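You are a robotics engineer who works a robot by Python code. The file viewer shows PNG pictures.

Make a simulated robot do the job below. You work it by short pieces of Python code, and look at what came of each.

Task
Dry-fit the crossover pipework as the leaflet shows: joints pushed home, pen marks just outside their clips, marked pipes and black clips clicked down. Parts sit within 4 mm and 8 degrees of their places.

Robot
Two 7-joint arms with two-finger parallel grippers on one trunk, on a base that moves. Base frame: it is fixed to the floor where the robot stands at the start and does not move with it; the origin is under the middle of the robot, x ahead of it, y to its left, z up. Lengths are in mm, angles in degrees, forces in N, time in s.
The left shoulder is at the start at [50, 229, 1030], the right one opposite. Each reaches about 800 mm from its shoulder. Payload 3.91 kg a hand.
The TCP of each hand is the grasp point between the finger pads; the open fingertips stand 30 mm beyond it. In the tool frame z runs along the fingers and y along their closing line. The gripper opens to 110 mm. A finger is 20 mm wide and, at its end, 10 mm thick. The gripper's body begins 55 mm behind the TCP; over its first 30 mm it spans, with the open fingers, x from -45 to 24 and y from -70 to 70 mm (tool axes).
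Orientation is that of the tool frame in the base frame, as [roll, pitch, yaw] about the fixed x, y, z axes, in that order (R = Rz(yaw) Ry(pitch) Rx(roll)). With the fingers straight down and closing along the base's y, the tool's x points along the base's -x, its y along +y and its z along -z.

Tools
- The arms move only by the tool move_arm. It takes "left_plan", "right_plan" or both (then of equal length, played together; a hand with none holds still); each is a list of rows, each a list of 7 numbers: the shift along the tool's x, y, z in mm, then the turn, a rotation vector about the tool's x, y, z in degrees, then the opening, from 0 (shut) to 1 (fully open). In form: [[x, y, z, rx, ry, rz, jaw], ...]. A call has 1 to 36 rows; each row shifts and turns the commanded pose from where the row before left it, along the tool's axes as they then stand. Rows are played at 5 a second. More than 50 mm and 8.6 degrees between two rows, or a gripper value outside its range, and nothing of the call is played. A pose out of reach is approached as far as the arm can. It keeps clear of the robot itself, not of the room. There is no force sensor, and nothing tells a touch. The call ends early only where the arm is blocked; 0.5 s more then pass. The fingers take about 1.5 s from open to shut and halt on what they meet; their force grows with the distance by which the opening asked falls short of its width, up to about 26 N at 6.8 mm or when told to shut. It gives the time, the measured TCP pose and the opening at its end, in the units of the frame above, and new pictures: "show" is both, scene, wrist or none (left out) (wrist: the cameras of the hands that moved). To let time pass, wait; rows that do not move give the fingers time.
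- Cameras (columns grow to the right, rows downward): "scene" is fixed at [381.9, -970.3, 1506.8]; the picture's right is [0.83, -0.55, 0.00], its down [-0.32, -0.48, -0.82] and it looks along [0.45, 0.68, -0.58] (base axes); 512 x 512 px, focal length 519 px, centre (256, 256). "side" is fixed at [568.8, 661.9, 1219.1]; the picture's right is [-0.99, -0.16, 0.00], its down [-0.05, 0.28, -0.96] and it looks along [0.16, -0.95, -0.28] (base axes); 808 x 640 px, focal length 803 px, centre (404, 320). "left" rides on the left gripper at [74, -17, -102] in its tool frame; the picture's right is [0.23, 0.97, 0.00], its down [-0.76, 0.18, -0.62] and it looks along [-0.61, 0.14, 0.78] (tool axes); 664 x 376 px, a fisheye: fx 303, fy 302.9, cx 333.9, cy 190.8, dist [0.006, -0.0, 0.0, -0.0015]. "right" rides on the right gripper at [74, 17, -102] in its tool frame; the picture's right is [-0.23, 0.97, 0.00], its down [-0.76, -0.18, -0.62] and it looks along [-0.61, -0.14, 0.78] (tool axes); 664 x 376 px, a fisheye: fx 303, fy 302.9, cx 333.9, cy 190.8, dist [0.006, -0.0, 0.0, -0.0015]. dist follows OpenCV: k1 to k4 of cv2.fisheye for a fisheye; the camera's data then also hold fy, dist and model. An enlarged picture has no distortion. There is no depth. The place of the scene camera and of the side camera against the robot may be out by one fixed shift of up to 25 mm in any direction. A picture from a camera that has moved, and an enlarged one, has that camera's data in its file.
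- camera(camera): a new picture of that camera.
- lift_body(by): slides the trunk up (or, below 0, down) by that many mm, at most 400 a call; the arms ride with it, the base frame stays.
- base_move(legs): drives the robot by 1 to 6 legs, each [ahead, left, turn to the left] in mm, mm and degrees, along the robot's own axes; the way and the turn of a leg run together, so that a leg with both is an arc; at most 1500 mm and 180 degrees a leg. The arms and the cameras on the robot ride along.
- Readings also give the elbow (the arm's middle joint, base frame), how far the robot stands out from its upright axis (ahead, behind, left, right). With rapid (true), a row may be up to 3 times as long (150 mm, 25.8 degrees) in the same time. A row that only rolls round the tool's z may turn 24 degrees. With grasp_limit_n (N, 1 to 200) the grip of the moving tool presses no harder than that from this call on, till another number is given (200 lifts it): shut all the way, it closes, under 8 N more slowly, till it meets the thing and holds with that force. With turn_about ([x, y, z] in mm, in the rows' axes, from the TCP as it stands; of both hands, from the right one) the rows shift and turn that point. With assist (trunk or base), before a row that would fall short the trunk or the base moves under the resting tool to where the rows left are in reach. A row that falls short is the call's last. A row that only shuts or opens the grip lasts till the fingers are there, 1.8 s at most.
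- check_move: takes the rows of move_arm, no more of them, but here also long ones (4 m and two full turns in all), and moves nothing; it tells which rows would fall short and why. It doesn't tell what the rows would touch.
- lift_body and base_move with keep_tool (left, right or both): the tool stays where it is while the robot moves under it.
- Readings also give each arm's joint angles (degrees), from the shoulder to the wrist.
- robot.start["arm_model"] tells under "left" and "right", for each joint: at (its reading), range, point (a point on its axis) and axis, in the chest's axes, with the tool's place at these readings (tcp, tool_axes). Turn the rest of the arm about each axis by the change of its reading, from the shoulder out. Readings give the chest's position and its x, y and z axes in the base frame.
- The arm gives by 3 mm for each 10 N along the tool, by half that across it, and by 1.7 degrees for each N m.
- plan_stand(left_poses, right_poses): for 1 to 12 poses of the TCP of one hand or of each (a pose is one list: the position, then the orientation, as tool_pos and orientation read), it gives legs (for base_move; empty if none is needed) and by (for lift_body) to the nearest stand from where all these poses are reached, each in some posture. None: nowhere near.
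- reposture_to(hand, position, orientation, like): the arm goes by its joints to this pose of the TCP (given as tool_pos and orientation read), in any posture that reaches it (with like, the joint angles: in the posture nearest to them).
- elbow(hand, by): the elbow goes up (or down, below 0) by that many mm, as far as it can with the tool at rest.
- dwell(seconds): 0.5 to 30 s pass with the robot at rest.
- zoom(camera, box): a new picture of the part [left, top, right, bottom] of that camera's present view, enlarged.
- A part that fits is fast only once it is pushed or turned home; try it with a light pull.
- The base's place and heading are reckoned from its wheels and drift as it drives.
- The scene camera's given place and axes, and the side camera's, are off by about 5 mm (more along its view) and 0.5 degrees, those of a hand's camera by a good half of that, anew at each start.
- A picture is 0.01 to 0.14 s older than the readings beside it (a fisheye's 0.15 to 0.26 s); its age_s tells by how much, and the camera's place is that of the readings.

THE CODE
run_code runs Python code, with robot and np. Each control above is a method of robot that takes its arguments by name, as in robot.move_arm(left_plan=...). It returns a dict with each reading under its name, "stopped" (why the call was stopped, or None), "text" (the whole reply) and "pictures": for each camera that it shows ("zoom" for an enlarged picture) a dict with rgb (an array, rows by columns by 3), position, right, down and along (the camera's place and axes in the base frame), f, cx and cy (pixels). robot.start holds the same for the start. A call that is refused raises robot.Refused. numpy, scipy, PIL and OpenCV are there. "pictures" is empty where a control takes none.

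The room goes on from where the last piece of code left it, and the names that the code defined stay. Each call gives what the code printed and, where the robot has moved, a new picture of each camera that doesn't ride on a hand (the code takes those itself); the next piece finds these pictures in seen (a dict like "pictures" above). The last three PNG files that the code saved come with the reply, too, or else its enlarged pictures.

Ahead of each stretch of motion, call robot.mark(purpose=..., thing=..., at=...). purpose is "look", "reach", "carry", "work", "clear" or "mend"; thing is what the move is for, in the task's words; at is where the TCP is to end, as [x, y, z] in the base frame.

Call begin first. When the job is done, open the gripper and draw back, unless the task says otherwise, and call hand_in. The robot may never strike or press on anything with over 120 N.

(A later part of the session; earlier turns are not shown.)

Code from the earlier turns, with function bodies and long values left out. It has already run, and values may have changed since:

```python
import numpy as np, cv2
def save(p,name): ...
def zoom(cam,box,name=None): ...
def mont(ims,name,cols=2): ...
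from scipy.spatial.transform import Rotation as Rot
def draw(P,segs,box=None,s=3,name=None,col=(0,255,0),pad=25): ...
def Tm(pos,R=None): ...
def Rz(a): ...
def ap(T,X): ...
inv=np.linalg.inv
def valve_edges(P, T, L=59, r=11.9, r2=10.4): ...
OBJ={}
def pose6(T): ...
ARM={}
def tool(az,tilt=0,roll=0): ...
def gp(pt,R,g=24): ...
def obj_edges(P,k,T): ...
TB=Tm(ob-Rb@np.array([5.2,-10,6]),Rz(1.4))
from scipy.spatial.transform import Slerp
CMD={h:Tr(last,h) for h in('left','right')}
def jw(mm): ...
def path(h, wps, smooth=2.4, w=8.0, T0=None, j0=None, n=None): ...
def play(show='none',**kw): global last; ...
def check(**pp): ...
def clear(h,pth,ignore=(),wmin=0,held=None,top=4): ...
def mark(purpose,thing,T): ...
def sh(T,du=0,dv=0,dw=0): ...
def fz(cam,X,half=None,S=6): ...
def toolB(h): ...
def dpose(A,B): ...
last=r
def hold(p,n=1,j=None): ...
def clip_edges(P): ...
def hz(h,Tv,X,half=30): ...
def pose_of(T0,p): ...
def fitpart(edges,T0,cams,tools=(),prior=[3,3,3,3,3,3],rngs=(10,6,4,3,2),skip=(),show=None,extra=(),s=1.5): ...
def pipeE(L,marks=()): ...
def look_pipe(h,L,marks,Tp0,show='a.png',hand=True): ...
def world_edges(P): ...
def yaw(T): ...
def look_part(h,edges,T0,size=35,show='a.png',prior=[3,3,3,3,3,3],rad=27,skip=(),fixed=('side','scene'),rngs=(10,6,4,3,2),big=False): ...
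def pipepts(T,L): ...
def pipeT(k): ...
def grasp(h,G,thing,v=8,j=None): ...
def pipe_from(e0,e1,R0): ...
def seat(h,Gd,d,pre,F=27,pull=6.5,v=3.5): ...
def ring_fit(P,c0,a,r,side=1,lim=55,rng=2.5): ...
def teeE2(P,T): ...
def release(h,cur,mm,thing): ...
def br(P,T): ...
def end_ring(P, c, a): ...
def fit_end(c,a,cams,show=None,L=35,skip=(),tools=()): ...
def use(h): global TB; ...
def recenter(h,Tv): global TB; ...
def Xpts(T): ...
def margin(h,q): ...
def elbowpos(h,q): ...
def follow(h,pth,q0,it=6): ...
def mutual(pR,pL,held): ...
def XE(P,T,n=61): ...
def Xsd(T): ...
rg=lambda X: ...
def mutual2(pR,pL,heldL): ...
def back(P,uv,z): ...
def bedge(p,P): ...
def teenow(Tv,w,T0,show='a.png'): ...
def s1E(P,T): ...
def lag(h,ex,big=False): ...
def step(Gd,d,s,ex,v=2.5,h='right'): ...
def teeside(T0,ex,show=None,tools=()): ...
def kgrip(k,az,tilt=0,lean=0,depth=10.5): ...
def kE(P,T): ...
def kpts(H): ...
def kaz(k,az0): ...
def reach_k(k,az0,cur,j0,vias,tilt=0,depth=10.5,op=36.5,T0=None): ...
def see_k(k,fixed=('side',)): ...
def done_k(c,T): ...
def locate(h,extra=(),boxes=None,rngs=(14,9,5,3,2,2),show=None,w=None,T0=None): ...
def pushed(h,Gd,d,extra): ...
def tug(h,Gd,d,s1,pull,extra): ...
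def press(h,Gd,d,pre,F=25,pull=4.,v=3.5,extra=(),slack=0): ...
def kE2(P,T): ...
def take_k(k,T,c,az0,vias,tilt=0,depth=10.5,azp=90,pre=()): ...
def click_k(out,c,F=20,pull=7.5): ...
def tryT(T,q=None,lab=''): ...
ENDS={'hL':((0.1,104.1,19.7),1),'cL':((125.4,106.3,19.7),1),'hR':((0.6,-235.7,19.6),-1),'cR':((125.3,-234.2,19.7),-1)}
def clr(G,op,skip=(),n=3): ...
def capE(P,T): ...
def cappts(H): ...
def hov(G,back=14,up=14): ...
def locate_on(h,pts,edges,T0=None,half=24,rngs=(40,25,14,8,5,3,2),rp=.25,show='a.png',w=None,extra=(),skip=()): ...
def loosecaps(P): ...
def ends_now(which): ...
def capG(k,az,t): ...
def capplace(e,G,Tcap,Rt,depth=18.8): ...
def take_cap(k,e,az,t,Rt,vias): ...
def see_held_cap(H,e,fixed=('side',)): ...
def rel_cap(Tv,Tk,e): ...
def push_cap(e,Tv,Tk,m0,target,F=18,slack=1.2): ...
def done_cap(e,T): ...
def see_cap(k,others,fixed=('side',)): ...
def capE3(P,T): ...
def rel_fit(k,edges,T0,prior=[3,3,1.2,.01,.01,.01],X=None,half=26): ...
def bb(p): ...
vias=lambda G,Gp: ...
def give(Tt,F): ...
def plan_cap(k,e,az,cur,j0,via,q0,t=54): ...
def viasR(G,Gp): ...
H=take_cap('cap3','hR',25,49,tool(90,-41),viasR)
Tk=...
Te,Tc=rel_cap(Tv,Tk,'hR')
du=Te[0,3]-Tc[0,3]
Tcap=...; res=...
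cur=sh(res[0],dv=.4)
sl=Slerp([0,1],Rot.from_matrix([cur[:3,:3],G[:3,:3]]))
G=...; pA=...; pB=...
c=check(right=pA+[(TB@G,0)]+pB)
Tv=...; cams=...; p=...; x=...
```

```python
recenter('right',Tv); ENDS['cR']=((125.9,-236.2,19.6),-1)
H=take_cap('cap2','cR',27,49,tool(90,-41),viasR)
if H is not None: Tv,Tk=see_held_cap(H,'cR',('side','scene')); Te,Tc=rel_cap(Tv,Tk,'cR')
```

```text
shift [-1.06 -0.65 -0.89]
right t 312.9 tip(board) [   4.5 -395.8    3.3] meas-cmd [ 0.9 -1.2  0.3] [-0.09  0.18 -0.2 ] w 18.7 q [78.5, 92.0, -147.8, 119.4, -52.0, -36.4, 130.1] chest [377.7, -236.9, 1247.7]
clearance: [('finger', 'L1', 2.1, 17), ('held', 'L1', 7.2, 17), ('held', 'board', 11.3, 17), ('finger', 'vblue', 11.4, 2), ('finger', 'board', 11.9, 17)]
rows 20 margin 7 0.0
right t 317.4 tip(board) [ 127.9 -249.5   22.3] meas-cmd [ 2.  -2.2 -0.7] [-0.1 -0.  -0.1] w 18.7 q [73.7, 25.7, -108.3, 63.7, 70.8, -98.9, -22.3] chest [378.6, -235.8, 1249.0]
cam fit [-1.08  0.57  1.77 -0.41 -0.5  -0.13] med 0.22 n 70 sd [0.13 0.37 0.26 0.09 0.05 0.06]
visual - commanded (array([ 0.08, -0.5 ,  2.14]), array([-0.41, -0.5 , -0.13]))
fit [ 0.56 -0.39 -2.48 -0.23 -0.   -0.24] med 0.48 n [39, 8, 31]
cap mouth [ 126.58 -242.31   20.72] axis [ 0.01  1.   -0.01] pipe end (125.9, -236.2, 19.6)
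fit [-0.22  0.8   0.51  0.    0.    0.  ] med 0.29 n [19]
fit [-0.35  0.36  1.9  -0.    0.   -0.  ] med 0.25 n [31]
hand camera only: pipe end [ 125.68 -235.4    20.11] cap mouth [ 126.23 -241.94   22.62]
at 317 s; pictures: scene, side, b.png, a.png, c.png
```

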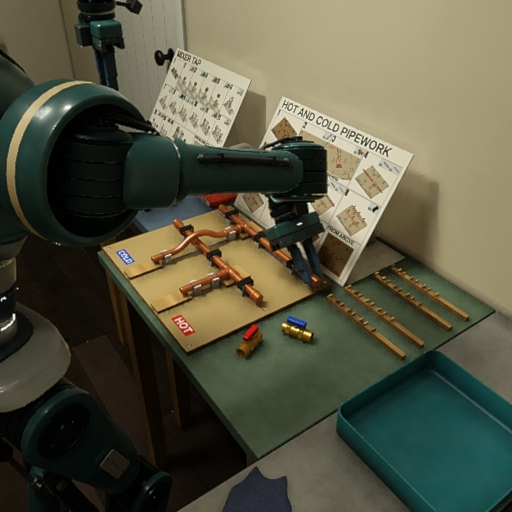

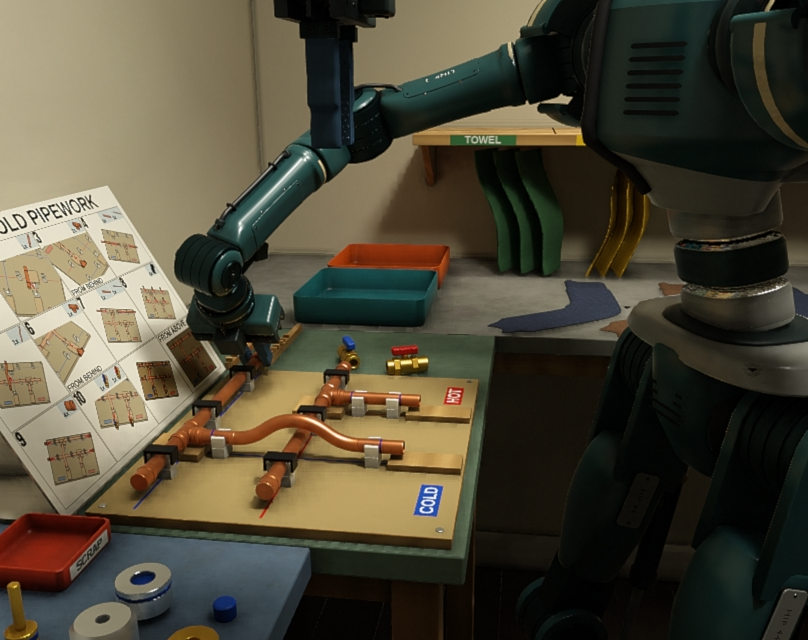

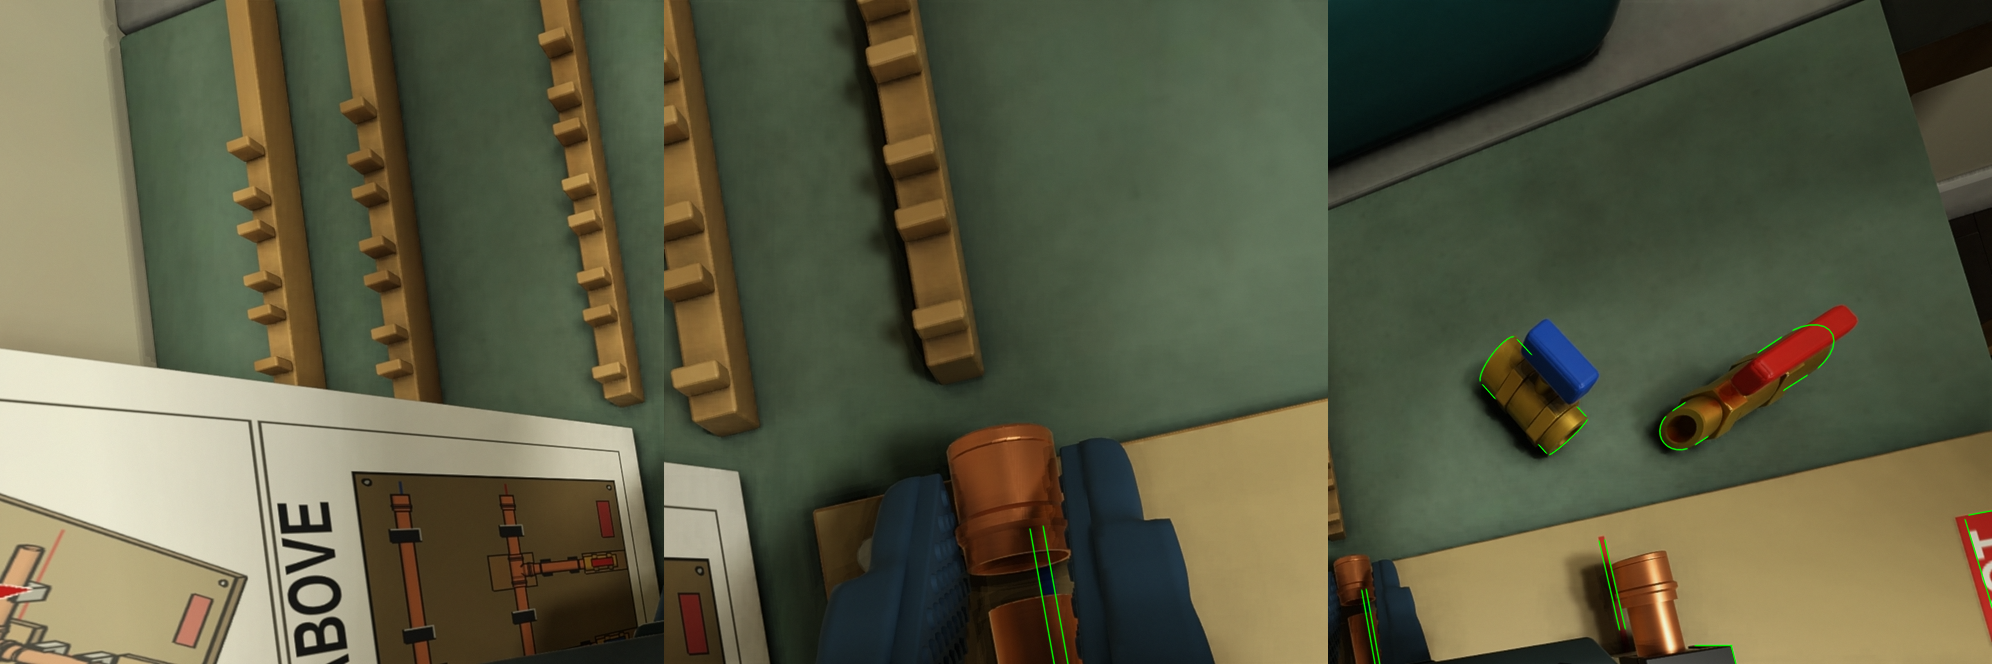

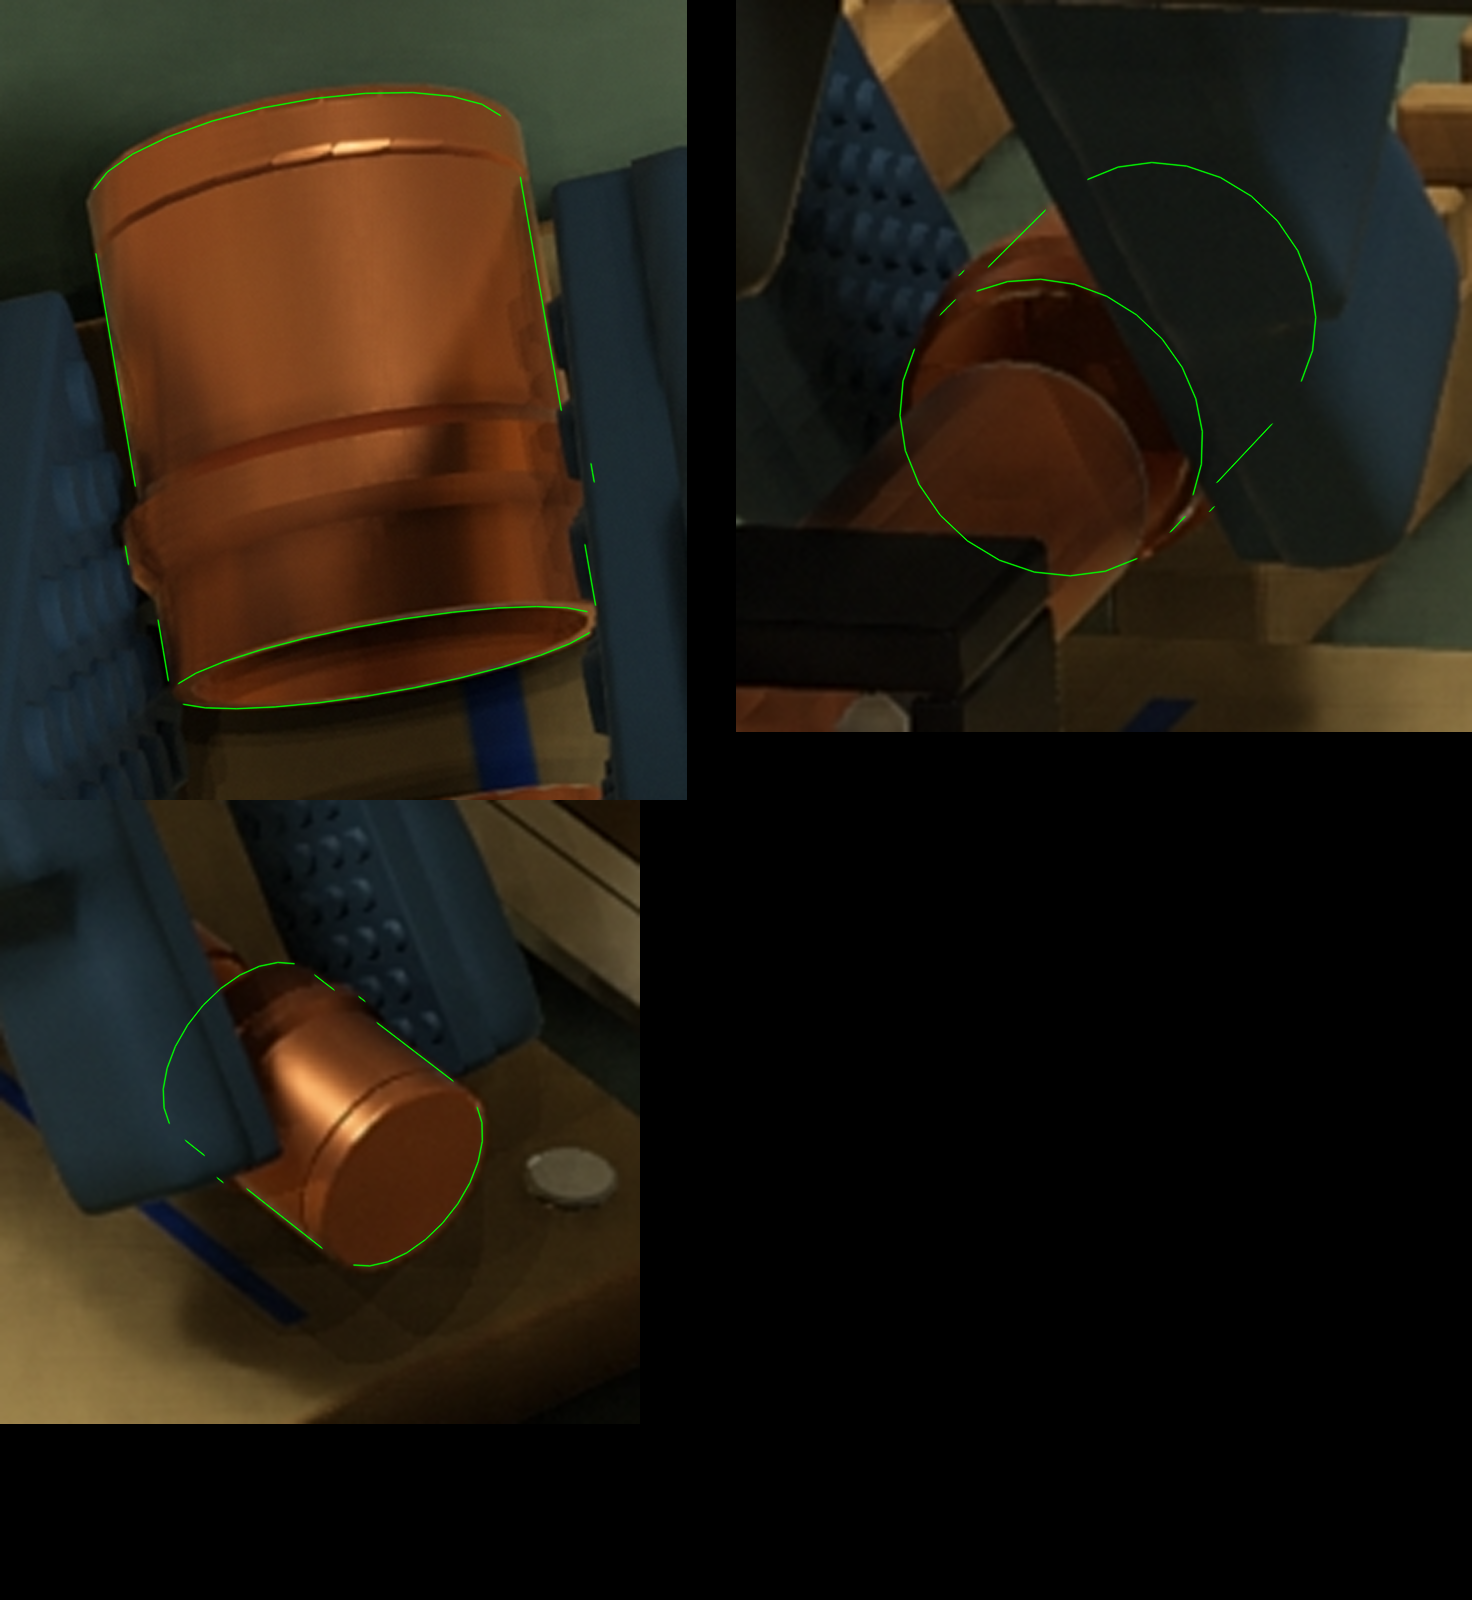

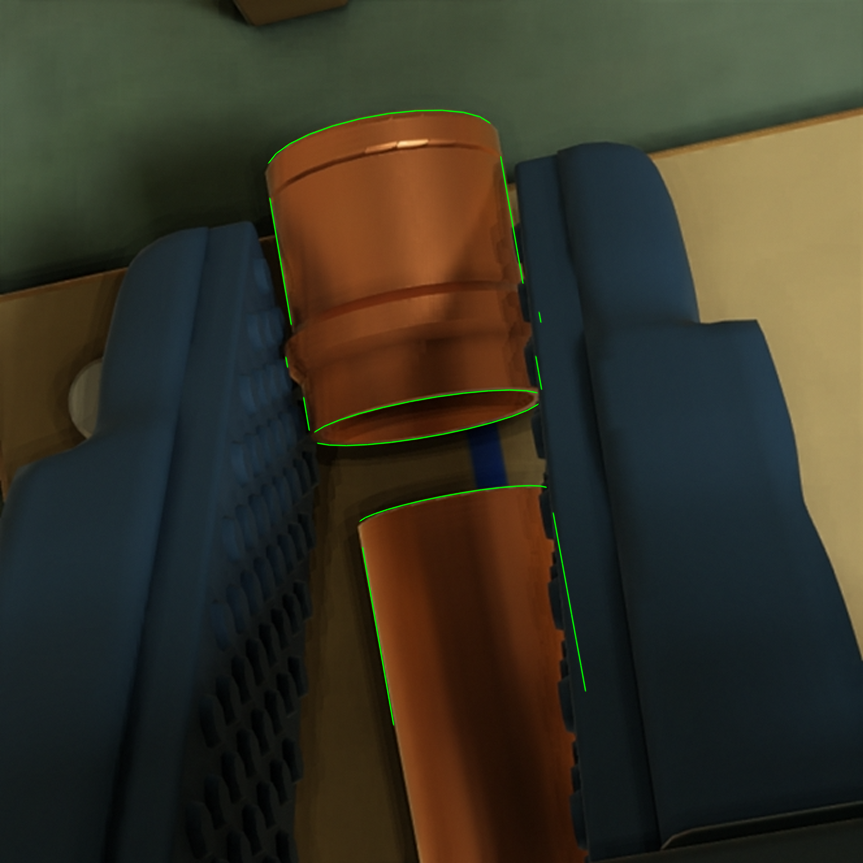

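```python
import inspect
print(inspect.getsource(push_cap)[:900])
print(ENDS, Tk[:3,3], Tv[:3,3], toolB('right')[:3,3])
cams=[fz(c,ap(Tk,(0,0,-5))) for c in ('side','scene')]
Tk2=fitpart(capE,Tk,cams,[('right',Tv,19)],prior=[2,2,2,3,.01,1],rngs=(14,8,5,3,2),show='a.png'); print(Tk2[:3,3].round(2),Tk2[:3,2].round(3))
```

```text
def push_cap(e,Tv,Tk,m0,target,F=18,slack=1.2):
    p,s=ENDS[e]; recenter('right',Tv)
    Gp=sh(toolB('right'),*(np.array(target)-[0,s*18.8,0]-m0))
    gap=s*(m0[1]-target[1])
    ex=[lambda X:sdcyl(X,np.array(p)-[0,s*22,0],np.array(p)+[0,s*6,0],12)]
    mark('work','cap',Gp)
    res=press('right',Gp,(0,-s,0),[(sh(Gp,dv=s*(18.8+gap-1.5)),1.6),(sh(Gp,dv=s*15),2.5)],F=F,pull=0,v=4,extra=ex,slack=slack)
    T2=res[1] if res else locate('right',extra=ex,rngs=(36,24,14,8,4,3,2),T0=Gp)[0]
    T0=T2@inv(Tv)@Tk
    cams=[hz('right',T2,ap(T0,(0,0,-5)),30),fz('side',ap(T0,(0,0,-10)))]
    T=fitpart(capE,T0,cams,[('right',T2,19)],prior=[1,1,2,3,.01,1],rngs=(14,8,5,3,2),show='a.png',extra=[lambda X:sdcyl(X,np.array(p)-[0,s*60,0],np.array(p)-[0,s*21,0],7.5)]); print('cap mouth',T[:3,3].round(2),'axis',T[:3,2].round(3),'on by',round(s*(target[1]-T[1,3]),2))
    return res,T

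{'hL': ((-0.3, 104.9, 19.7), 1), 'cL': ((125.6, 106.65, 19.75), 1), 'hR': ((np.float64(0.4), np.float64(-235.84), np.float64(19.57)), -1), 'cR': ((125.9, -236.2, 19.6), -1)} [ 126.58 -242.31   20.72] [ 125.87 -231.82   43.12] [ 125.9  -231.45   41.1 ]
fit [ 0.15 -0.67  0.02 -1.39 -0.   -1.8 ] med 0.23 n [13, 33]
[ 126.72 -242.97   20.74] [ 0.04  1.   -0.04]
at 317 s; pictures: a.png
```

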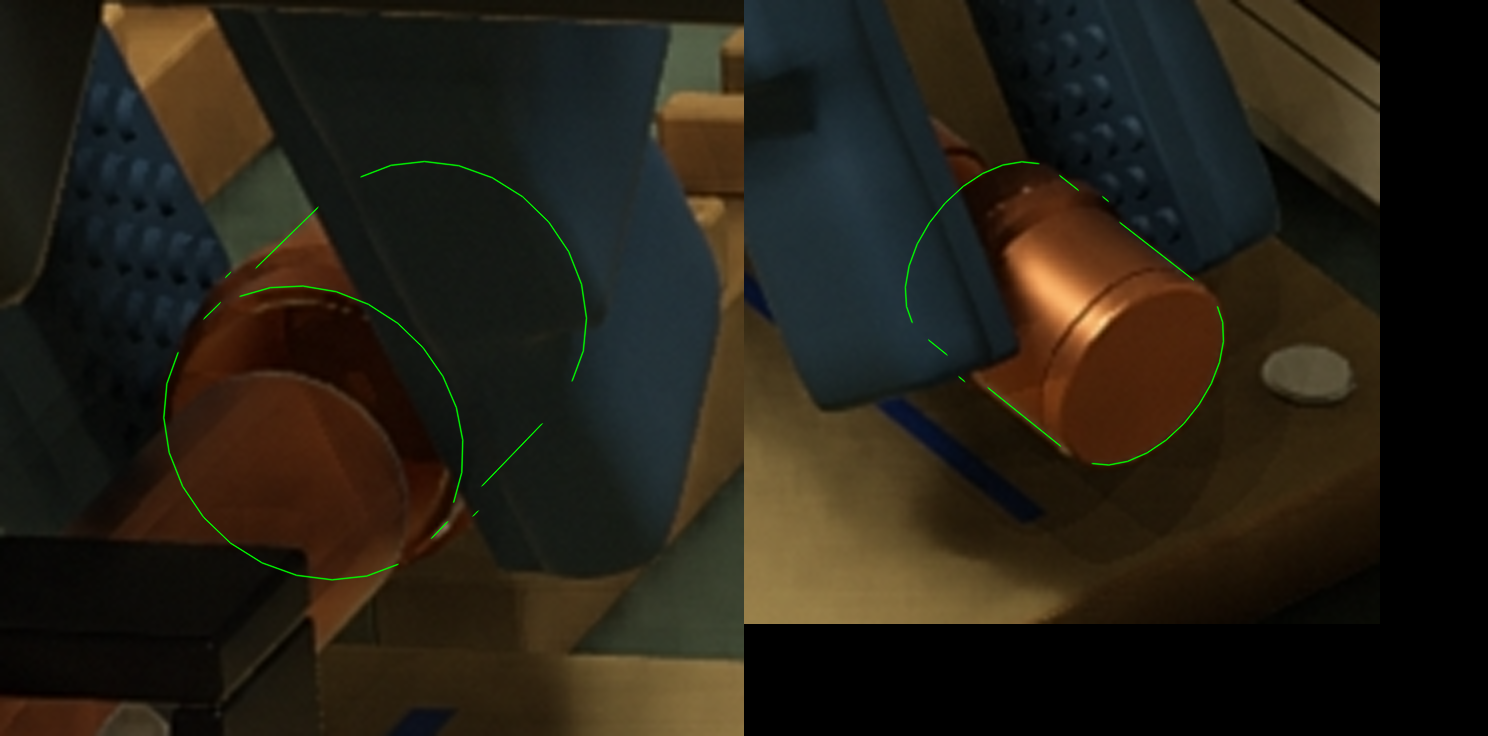

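```python
ENDS['cR']=((125.9,-235.6,19.6),-1)
res,Tcap=push_cap('cR',Tv,Tk,np.array([126.55,-242.4,20.8]),(125.9,-235.6,19.6),F=16,slack=1.2)
```

```text
shift [ 0.08 -0.5   2.14]
right t 320.3 tip(board) [ 126.3 -222.4   22.7] meas-cmd [ 1.2 -4.9 -1.4] [-0.6   0.14 -0.53] w 18.7 q [72.8, 20.3, -107.3, 57.8, 71.0, -100.1, -23.0] chest [377.9, -237.0, 1250.3]
cam fit [-1.04  4.55 -1.53 -1.04 -0.4  -0.13] med 0.23 n 90 sd [0.12 0.41 0.21 0.08 0.04 0.06]
visual - commanded (array([-0.11, -2.88, -0.84]), array([-1.04, -0.4 , -0.13]))
pushed: hand is 1.91 past the expected home, aim 4.79
fit [-0.4   0.15  1.12  0.07  0.    0.56] med 0.28 n [23, 9]
cap mouth [ 125.41 -214.7    19.75] axis [-0.    1.   -0.02] on by 20.9
at 320 s; pictures: scene, side, a.png
```

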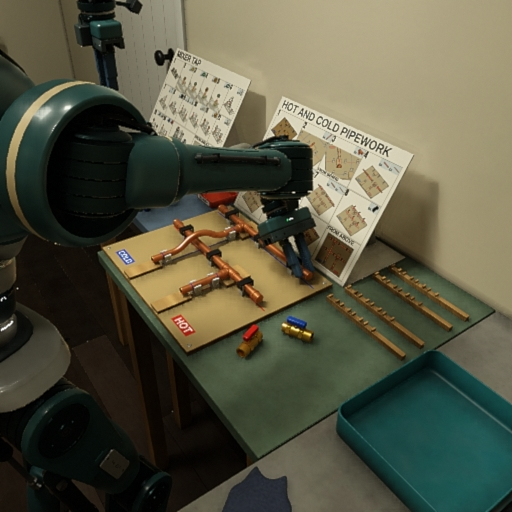

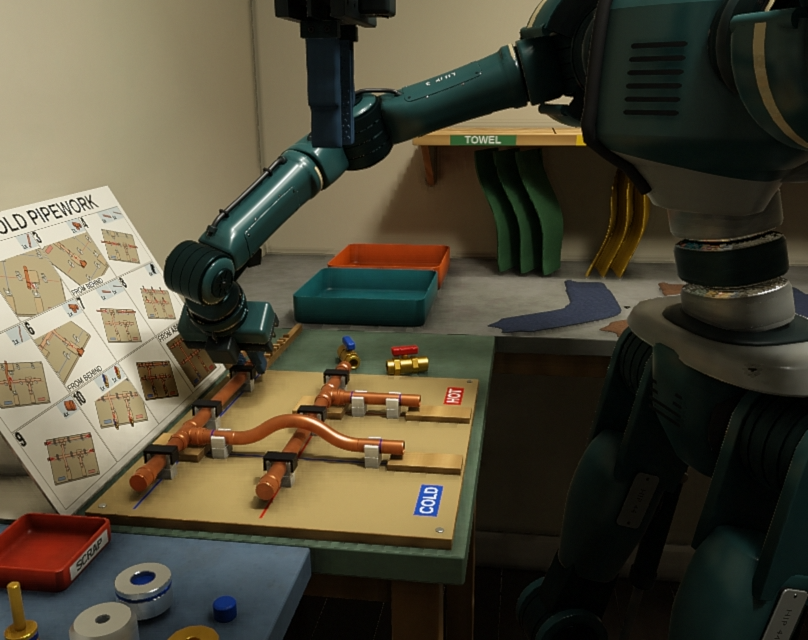

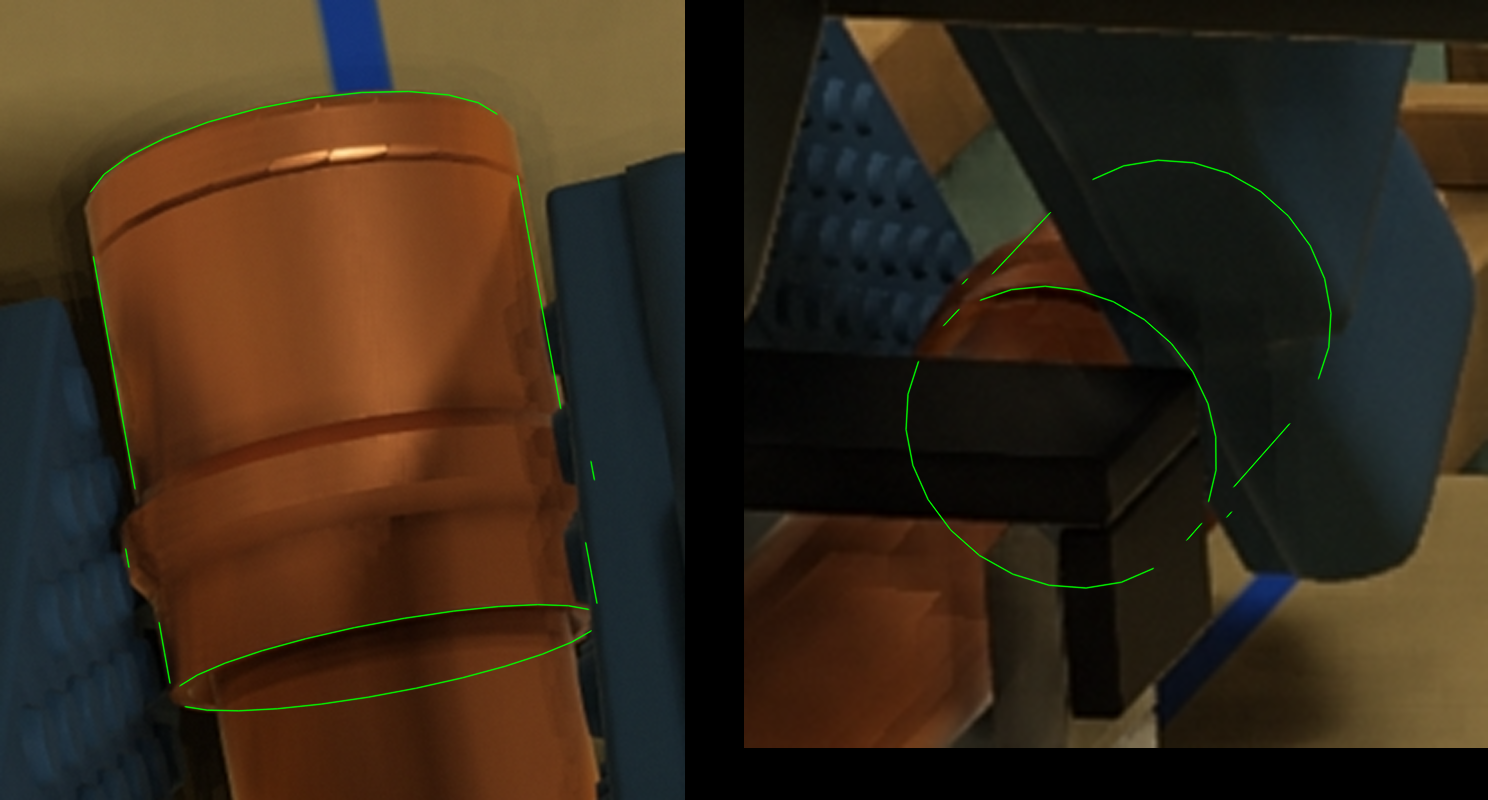

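```python
done_cap('cR',Tcap)
ims=[]
for k in('vred','vblue'):
    T=OBJ[k]; c=ap(T,(-29,0,8))
    for cam in('scene','side'):
        P=fz(cam,c); ims.append(draw(P,obj_edges(P,k,T),[0,0,P['rgb'].shape[1],P['rgb'].shape[0]],1))
mont(ims,'a.png',2)
Z=zoom('side',[85,355,165,440]); save(Z,'b.png')
Z=zoom('scene',[290,210,380,300]); save(Z,'c.png')
```

```text
at 320 s; pictures: a.png, b.png, c.png
```

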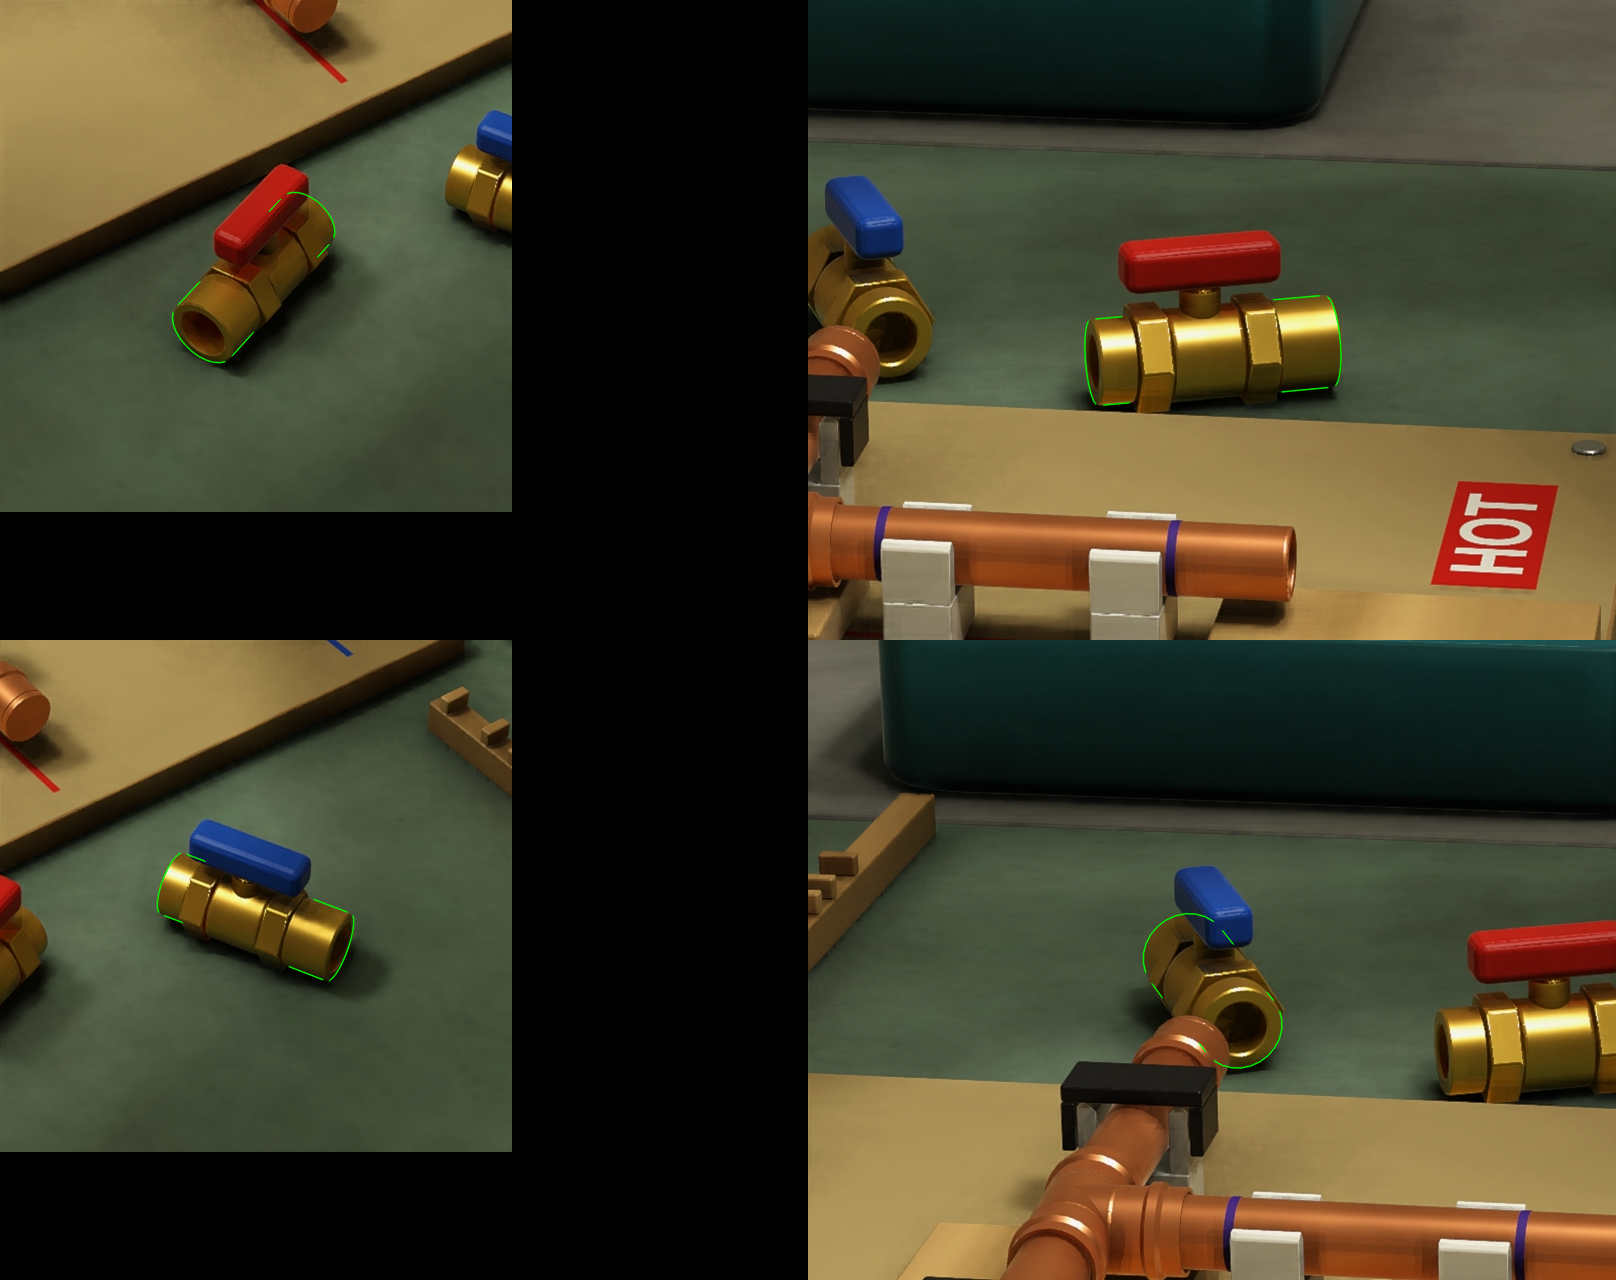

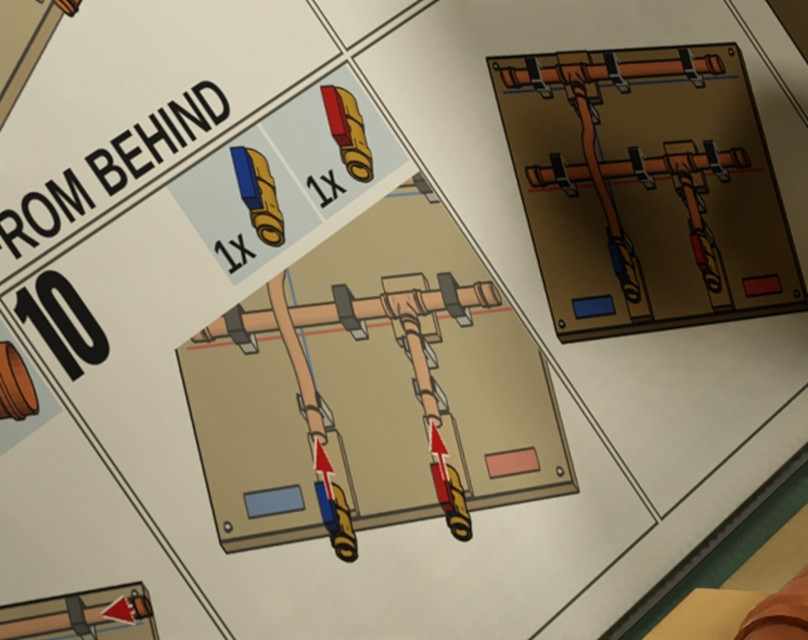

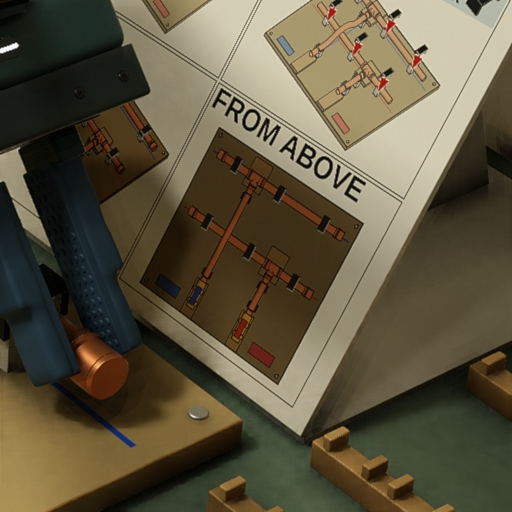

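```python
print(ARM['right']['rng'])
qn=np.array(last['right_joint angles']); print(qn)
def vframe(pt,yw): return Tm(pt,Rz(yw))
VG=-33
def vgrip(T,flip,tilt=0,g=22,x=VG):
    az=yaw(T)+(180 if flip else 0); return gp(ap(T,(x,0,0)),tool(az,tilt),g)
VP={'vblue':vframe((-121,0.8,19.9),0),'vred':vframe((-121,-129.65,19.8),0)}
def sim(seq):
    q=qn.copy(); T=CMD['right']
    for lab,Ts in seq:
        p=path('right',[(x,35,None) for x in Ts],T0=T,j0=.4); q,mm,ee,Q=follow('right',p,q); T=p[-1][0]
        print('  ',lab,len(p),q.round(),'margin',round(mm),'err',round(ee,1))
for order in (('vblue','vred'),('vred','vblue')):
  for fl in ((1,1),(0,0),(1,0),(0,1)):
    print(order,fl); seq=[]
    for k,f in zip(order,fl):
        G=vgrip(OBJ[k],f); D=vgrip(VP[k],f)
        seq+=[(k+' pick',[sh(G,dw=70),G]),(k+' place',[sh(G,dw=70),sh(D,du=-5,dw=50),D])]
    sim(seq)
```

```text
[[ -66.  170.]
 [ -23.  147.]
 [-147.  147.]
 [   2.  144.]
 [-164.  164.]
 [-115.  115.]
 [-172.  172.]]
[  72.8   20.3 -107.3   57.8   71.  -100.1  -23. ]
('vblue', 'vred') (1, 1)
   vblue pick 11 [ 53.  73. -89. 111.  66. -63. -49.] margin 15 err 0.0
   vblue place 17 [ 62.  12. -97. 102.  60. -84. -63.] margin 19 err 0.0
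   vred pick 25 [ 33.  73. -75. 126.  53. -69.  59.] margin 9 err 0.0
   vred place 26 [ 58.  36. -99. 125.  52. -84. -63.] margin 7 err 0.0
('vblue', 'vred') (0, 0)
   vblue pick 24 [ 42.  72. -75. 111.  64. -67. 130.] margin 11 err 0.0
   vblue place 17 [ 55.  12. -90. 102.  55. -90. 113.] margin 18 err 0.0
   vred pick 25 [ -14.   -0.   14.  126.    3. -112.  169.] margin 3 err 51.6
   vred place 26 [ 38.  35. -78. 125.  44. -96. 106.] margin 3 err 52.3
('vblue', 'vred') (1, 0)
   vblue pick 11 [ 53.  73. -89. 111.  66. -63. -49.] margin 15 err 0.0
   vblue place 17 [ 62.  12. -97. 102.  60. -84. -63.] margin 19 err 0.0
   vred pick 14 [  51.   73.  -94.  126.   54.  -65. -118.] margin 10 err 0.0
   vred place 26 [ 118.  -20. -144.  135.   53.  -34. -169.] margin 3 err 100.5
('vblue', 'vred') (0, 1)
   vblue pick 24 [ 42.  72. -75. 111.  64. -67. 130.] margin 11 err 0.0
   vblue place 17 [ 55.  12. -90. 102.  55. -90. 113.] margin 18 err 0.0
   vred pick 14 [ 42.  73. -84. 126.  53. -67.  61.] margin 10 err 0.0
   vred place 26 [ 58.  36. -99. 125.  53. -83. -63.] margin 7 err 0.0
('vred', 'vblue') (1, 1)
   vred pick 15 [ 42.  73. -85. 126.  53. -67.  61.] margin 12 err 0.0
   vred place 26 [  58.   36. -100.  125.   53.  -83.  -63.] margin 7 err 0.0
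   vblue pick 13 [ 44.  72. -78. 111.  65. -66. -50.] margin 16 err 0.0
   vblue place 17 [ 61.  12. -96. 102.  60. -85. -64.] margin 19 err 0.0
('vred', 'vblue') (0, 0)
   vred pick 20 [  50.   73.  -94.  126.   54.  -65. -118.] margin 11 err 0.0
   vred place 26 [ 118.  -20. -144.  135.   53.  -34. -169.] margin 3 err 100.5
   vblue pick 13 [  87.   54. -144.  120.   35.  -50. -169.] margin 3 err 138.6
   vblue place 17 [ 115.  -20. -144.  121.   49.  -27. -169.] margin 3 err 136.1
('vred', 'vblue') (1, 0)
   vred pick 15 [ 42.  73. -85. 126.  53. -67.  61.] margin 12 err 0.0
   vred place 26 [  58.   36. -100.  125.   53.  -83.  -63.] margin 7 err 0.0
   vblue pick 19 [  87.   54. -144.  120.   35.  -50. -169.] margin 3 err 130.1
   vblue place 17 [ 115.  -20. -144.  121.   49.  -27. -169.] margin 3 err 136.0
('vred', 'vblue') (0, 1)
   vred pick 20 [  50.   73.  -94.  126.   54.  -65. -118.] margin 11 err 0.0
   vred place 26 [ 118.  -20. -144.  135.   53.  -34. -169.] margin 3 err 100.5
   vblue pick 19 [  87.   54. -144.  120. -145.   50. -169.] margin 3 err 287.4
   vblue place 17 [ 115.  -20. -144.  121. -131.   27. -169.] margin 3 err 136.1
at 320 s; pictures: none, as the robot has not moved
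```

```python
cur=sh(res[0],dv=.4); print(pose6(cur),pose6(toolB('right')))
G=vgrip(OBJ['vred'],1,g=23); Hv=sh(G,dw=32)
p=path('right',[(sh(cur,dv=-3,dw=30),12,jw(30)),(sh(G,du=30,dv=10,dw=55),36,jw(44)),(Hv,14,jw(44))],T0=TB@cur,j0=jw(27),w=8.4)
clear('right',p,top=6); check(right=[(TB@cur,0.)]+p)
```

```text
[np.float64(125.3), np.float64(-204.0), np.float64(42.0), np.float64(180.0), np.float64(-41.0), np.float64(-90.0)] [np.float64(125.3), np.float64(-201.6), np.float64(42.0), np.float64(-180.0), np.float64(-41.0), np.float64(-90.0)]
clearance: [('finger', 'cap_cR', 3.8, 0), ('finger', 'k_cR', 4.8, 0), ('finger', 'L1', 6.1, 0), ('finger', 'cR', 8.5, 0), ('finger', 'cap_hR', 15.6, 8), ('finger', 'board', 15.6, 0)]
18 rows: every row is in reach
at 320 s; pictures: scene, side
```

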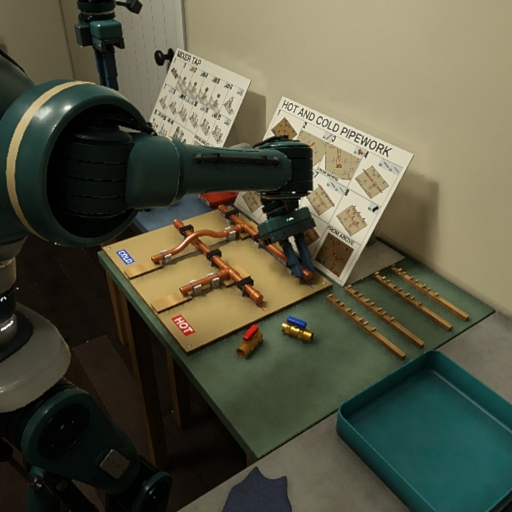

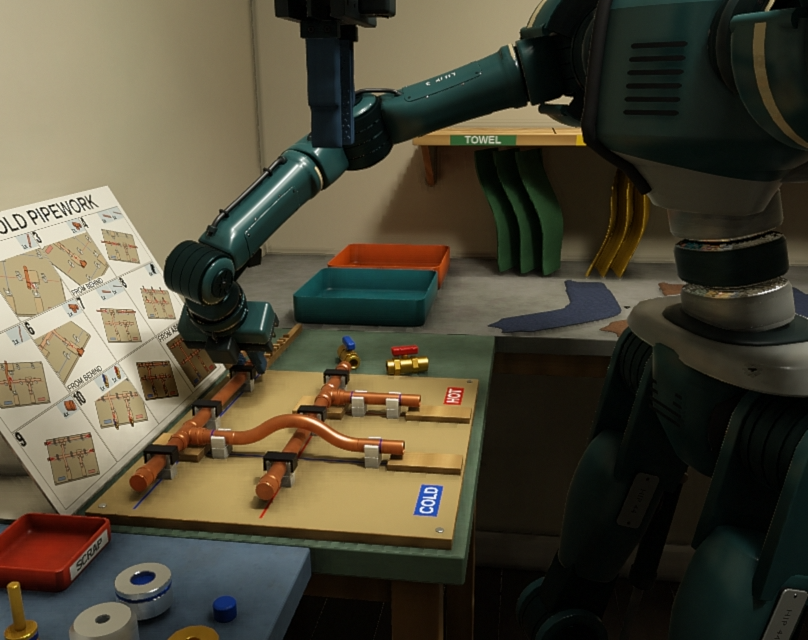

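```python
release('right',cur,27,'cap')
p=path('right',[(sh(cur,dv=-3,dw=34),12,jw(30)),(sh(G,du=30,dv=10,dw=62),36,jw(44)),(Hv,14,jw(44))],w=8.4)
mark('reach','red valve',G); r=play(right=hold(p,2))
k='vred'
Tv,tl=locate('right',extra=[lambda X:np.linalg.norm(X-ap(OBJ[k],(-29,0,5)),axis=1)-32],rngs=(24,16,9,5,3,2,2),show='b.png')
Z=hz('right',Tv,ap(OBJ[k],(-29,0,5)),40); save({'rgb':draw(Z,obj_edges(Z,k,OBJ[k]),[0,0,664,664],1.3)},'a.png')
```

```text
right t 321.1 tip(board) [ 127.5 -220.    24.7] meas-cmd [ 2.3 -0.2  0.7] [-0.01  0.23  0.  ] w 26.6 q [72.9, 20.5, -107.1, 58.1, 71.1, -99.8, -23.3] chest [378.1, -236.5, 1250.3]
right t 325.2 tip(board) [ -65.1 -309.8   29.9] meas-cmd [ 4.3 -1.3 -0.3] [-0.4   0.15  0.02] w 43.5 q [59.9, 76.0, -98.4, 130.0, 58.5, -67.6, 62.0] chest [378.9, -236.3, 1249.5]
cam fit [ 0.59  0.13 -2.15 -0.08  0.18  0.28] med 0.25 n 208 sd [0.23 0.1  0.17 0.03 0.07 0.02]
visual - commanded (array([ 0.13,  0.29, -2.39]), array([-0.08,  0.18,  0.28]))
at 325 s; pictures: scene, side, b.png, a.png
```

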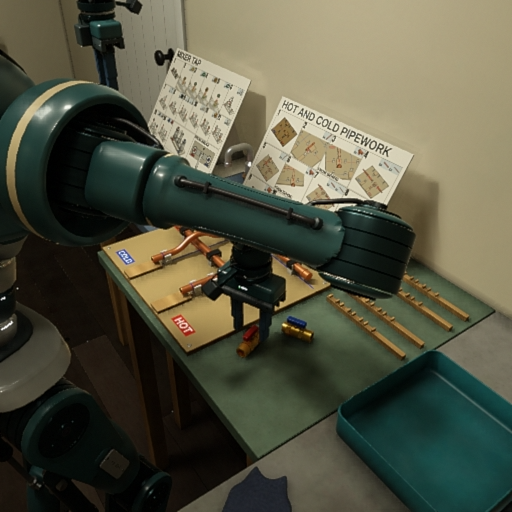

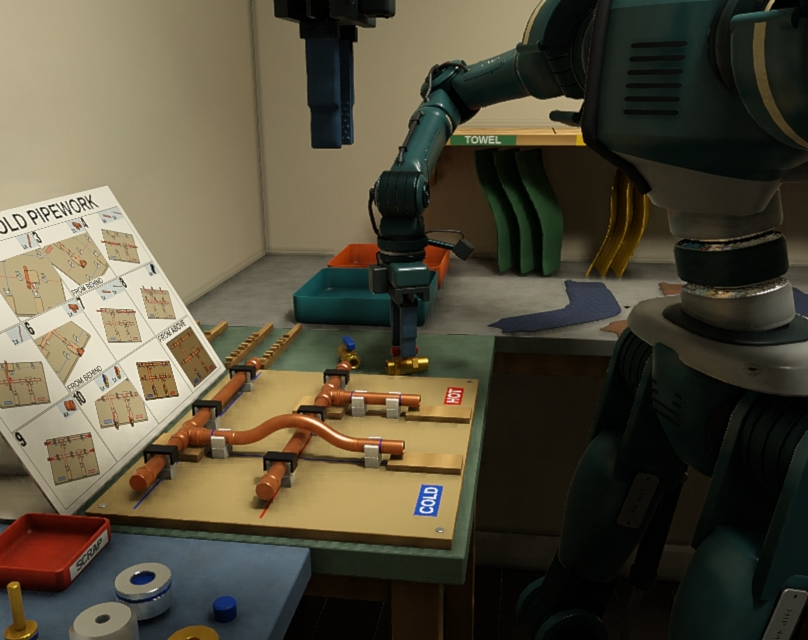

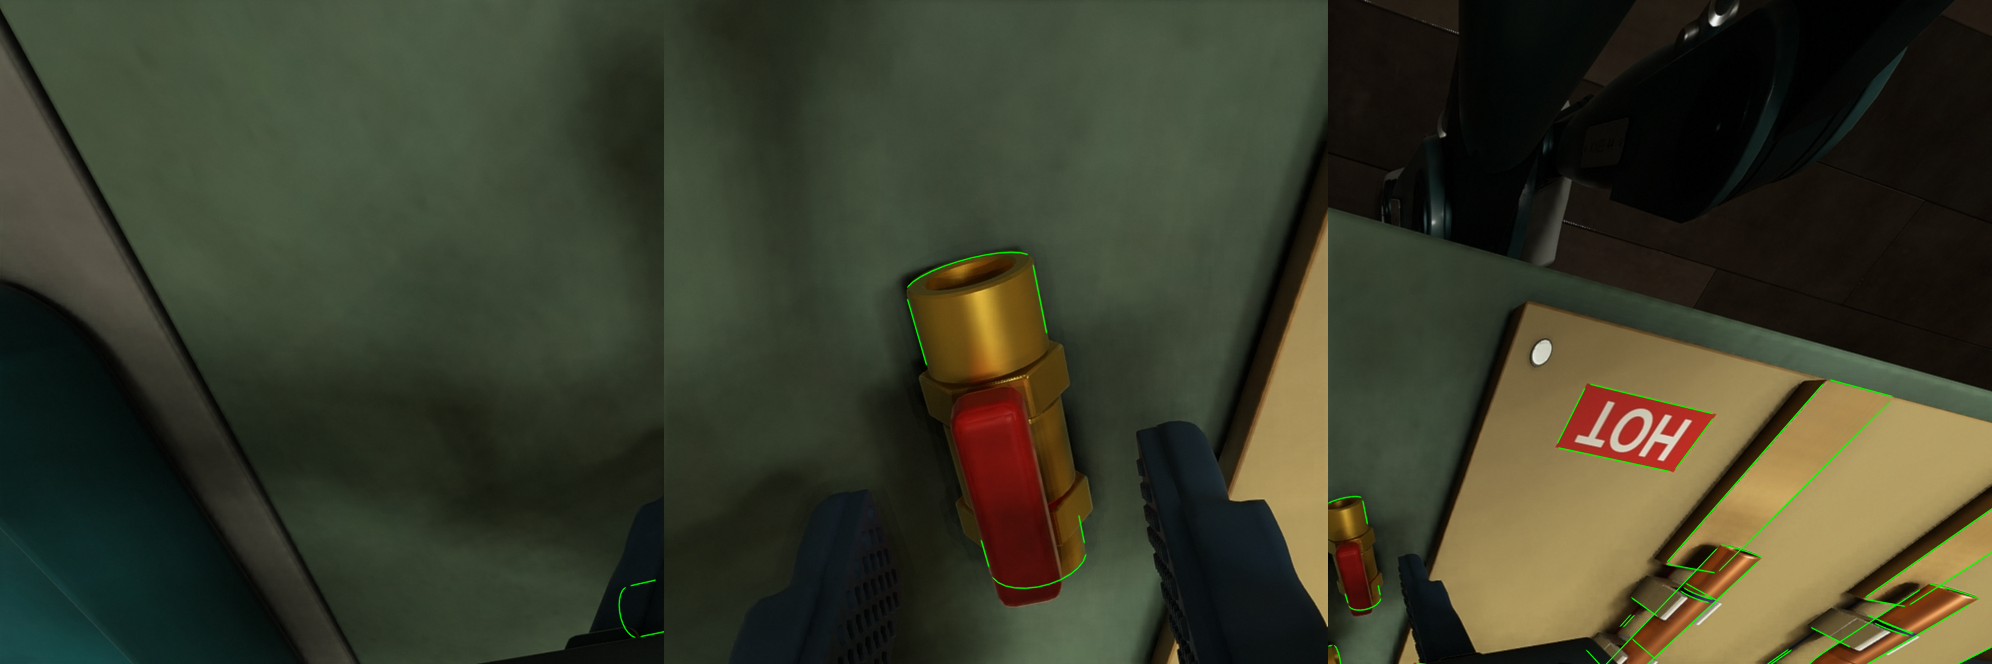

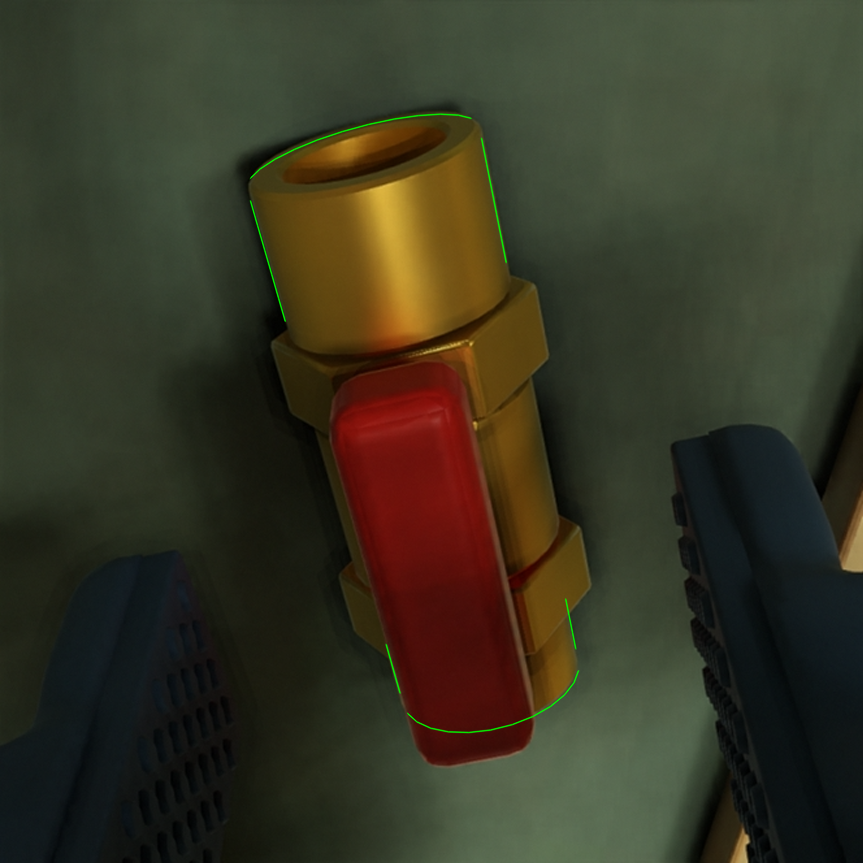

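```python
def bp(P,px,z):
    d=P['along']+(px[0]-P['cx'])/P['f']*P['right']+(px[1]-P['cy'])/P['f']*P['down']; return P['position']+d*(z-P['position'][2])/d[2]
k='vred'
cams=[Z]+[fz(c,ap(OBJ[k],(-29,0,5))) for c in('side','scene')]
T=fitpart(lambda P,T:valve_edges(P,T,58,11,10.2),OBJ[k],cams,[('right',Tv,44)],skip=(k,),prior=[2,2,.3,.01,.01,3],rngs=(6,4,3,2)); print(np.array(pose6(T)),np.array(pose6(OBJ[k])))
for px in[(537,283),(549,355),(582,527),(591,583),(272,343),(291,411),(340,574),(353,630)]:
    print(ap(inv(T),bp(Z,np.array(px)/1.3,T[2,3])).round(1))
for px in[(470,343),(478,418),(528,653)]:
    print('top',ap(inv(T),bp(Z,np.array(px)/1.3,T[2,3]+11.4)).round(1))
Tred=T
```

```text
fit [-0.24  0.03  0.02 -0.    0.   -0.27] med 0.27 n [38, 43, 27]
[-100.1 -320.8   -0.9   -0.    -0.  -157.9] [ -99.8 -320.8   -0.9    0.     0.  -157.6]
[-15.3 -13.4   0. ]
[-22.5 -13.3   0. ]
[-41.5 -13.4   0. ]
[-48.3 -13.3   0. ]
[-15.4  13.1   0. ]
[-22.5  13.1   0. ]
[-41.3  13.    0. ]
[-48.3  13.3   0. ]
top [-15.5  -6.7  11.4]
top [-22.6  -5.9  11.4]
top [-48.6  -5.8  11.4]
at 325 s; pictures: 913_zoom.png, 914_zoom.png
```

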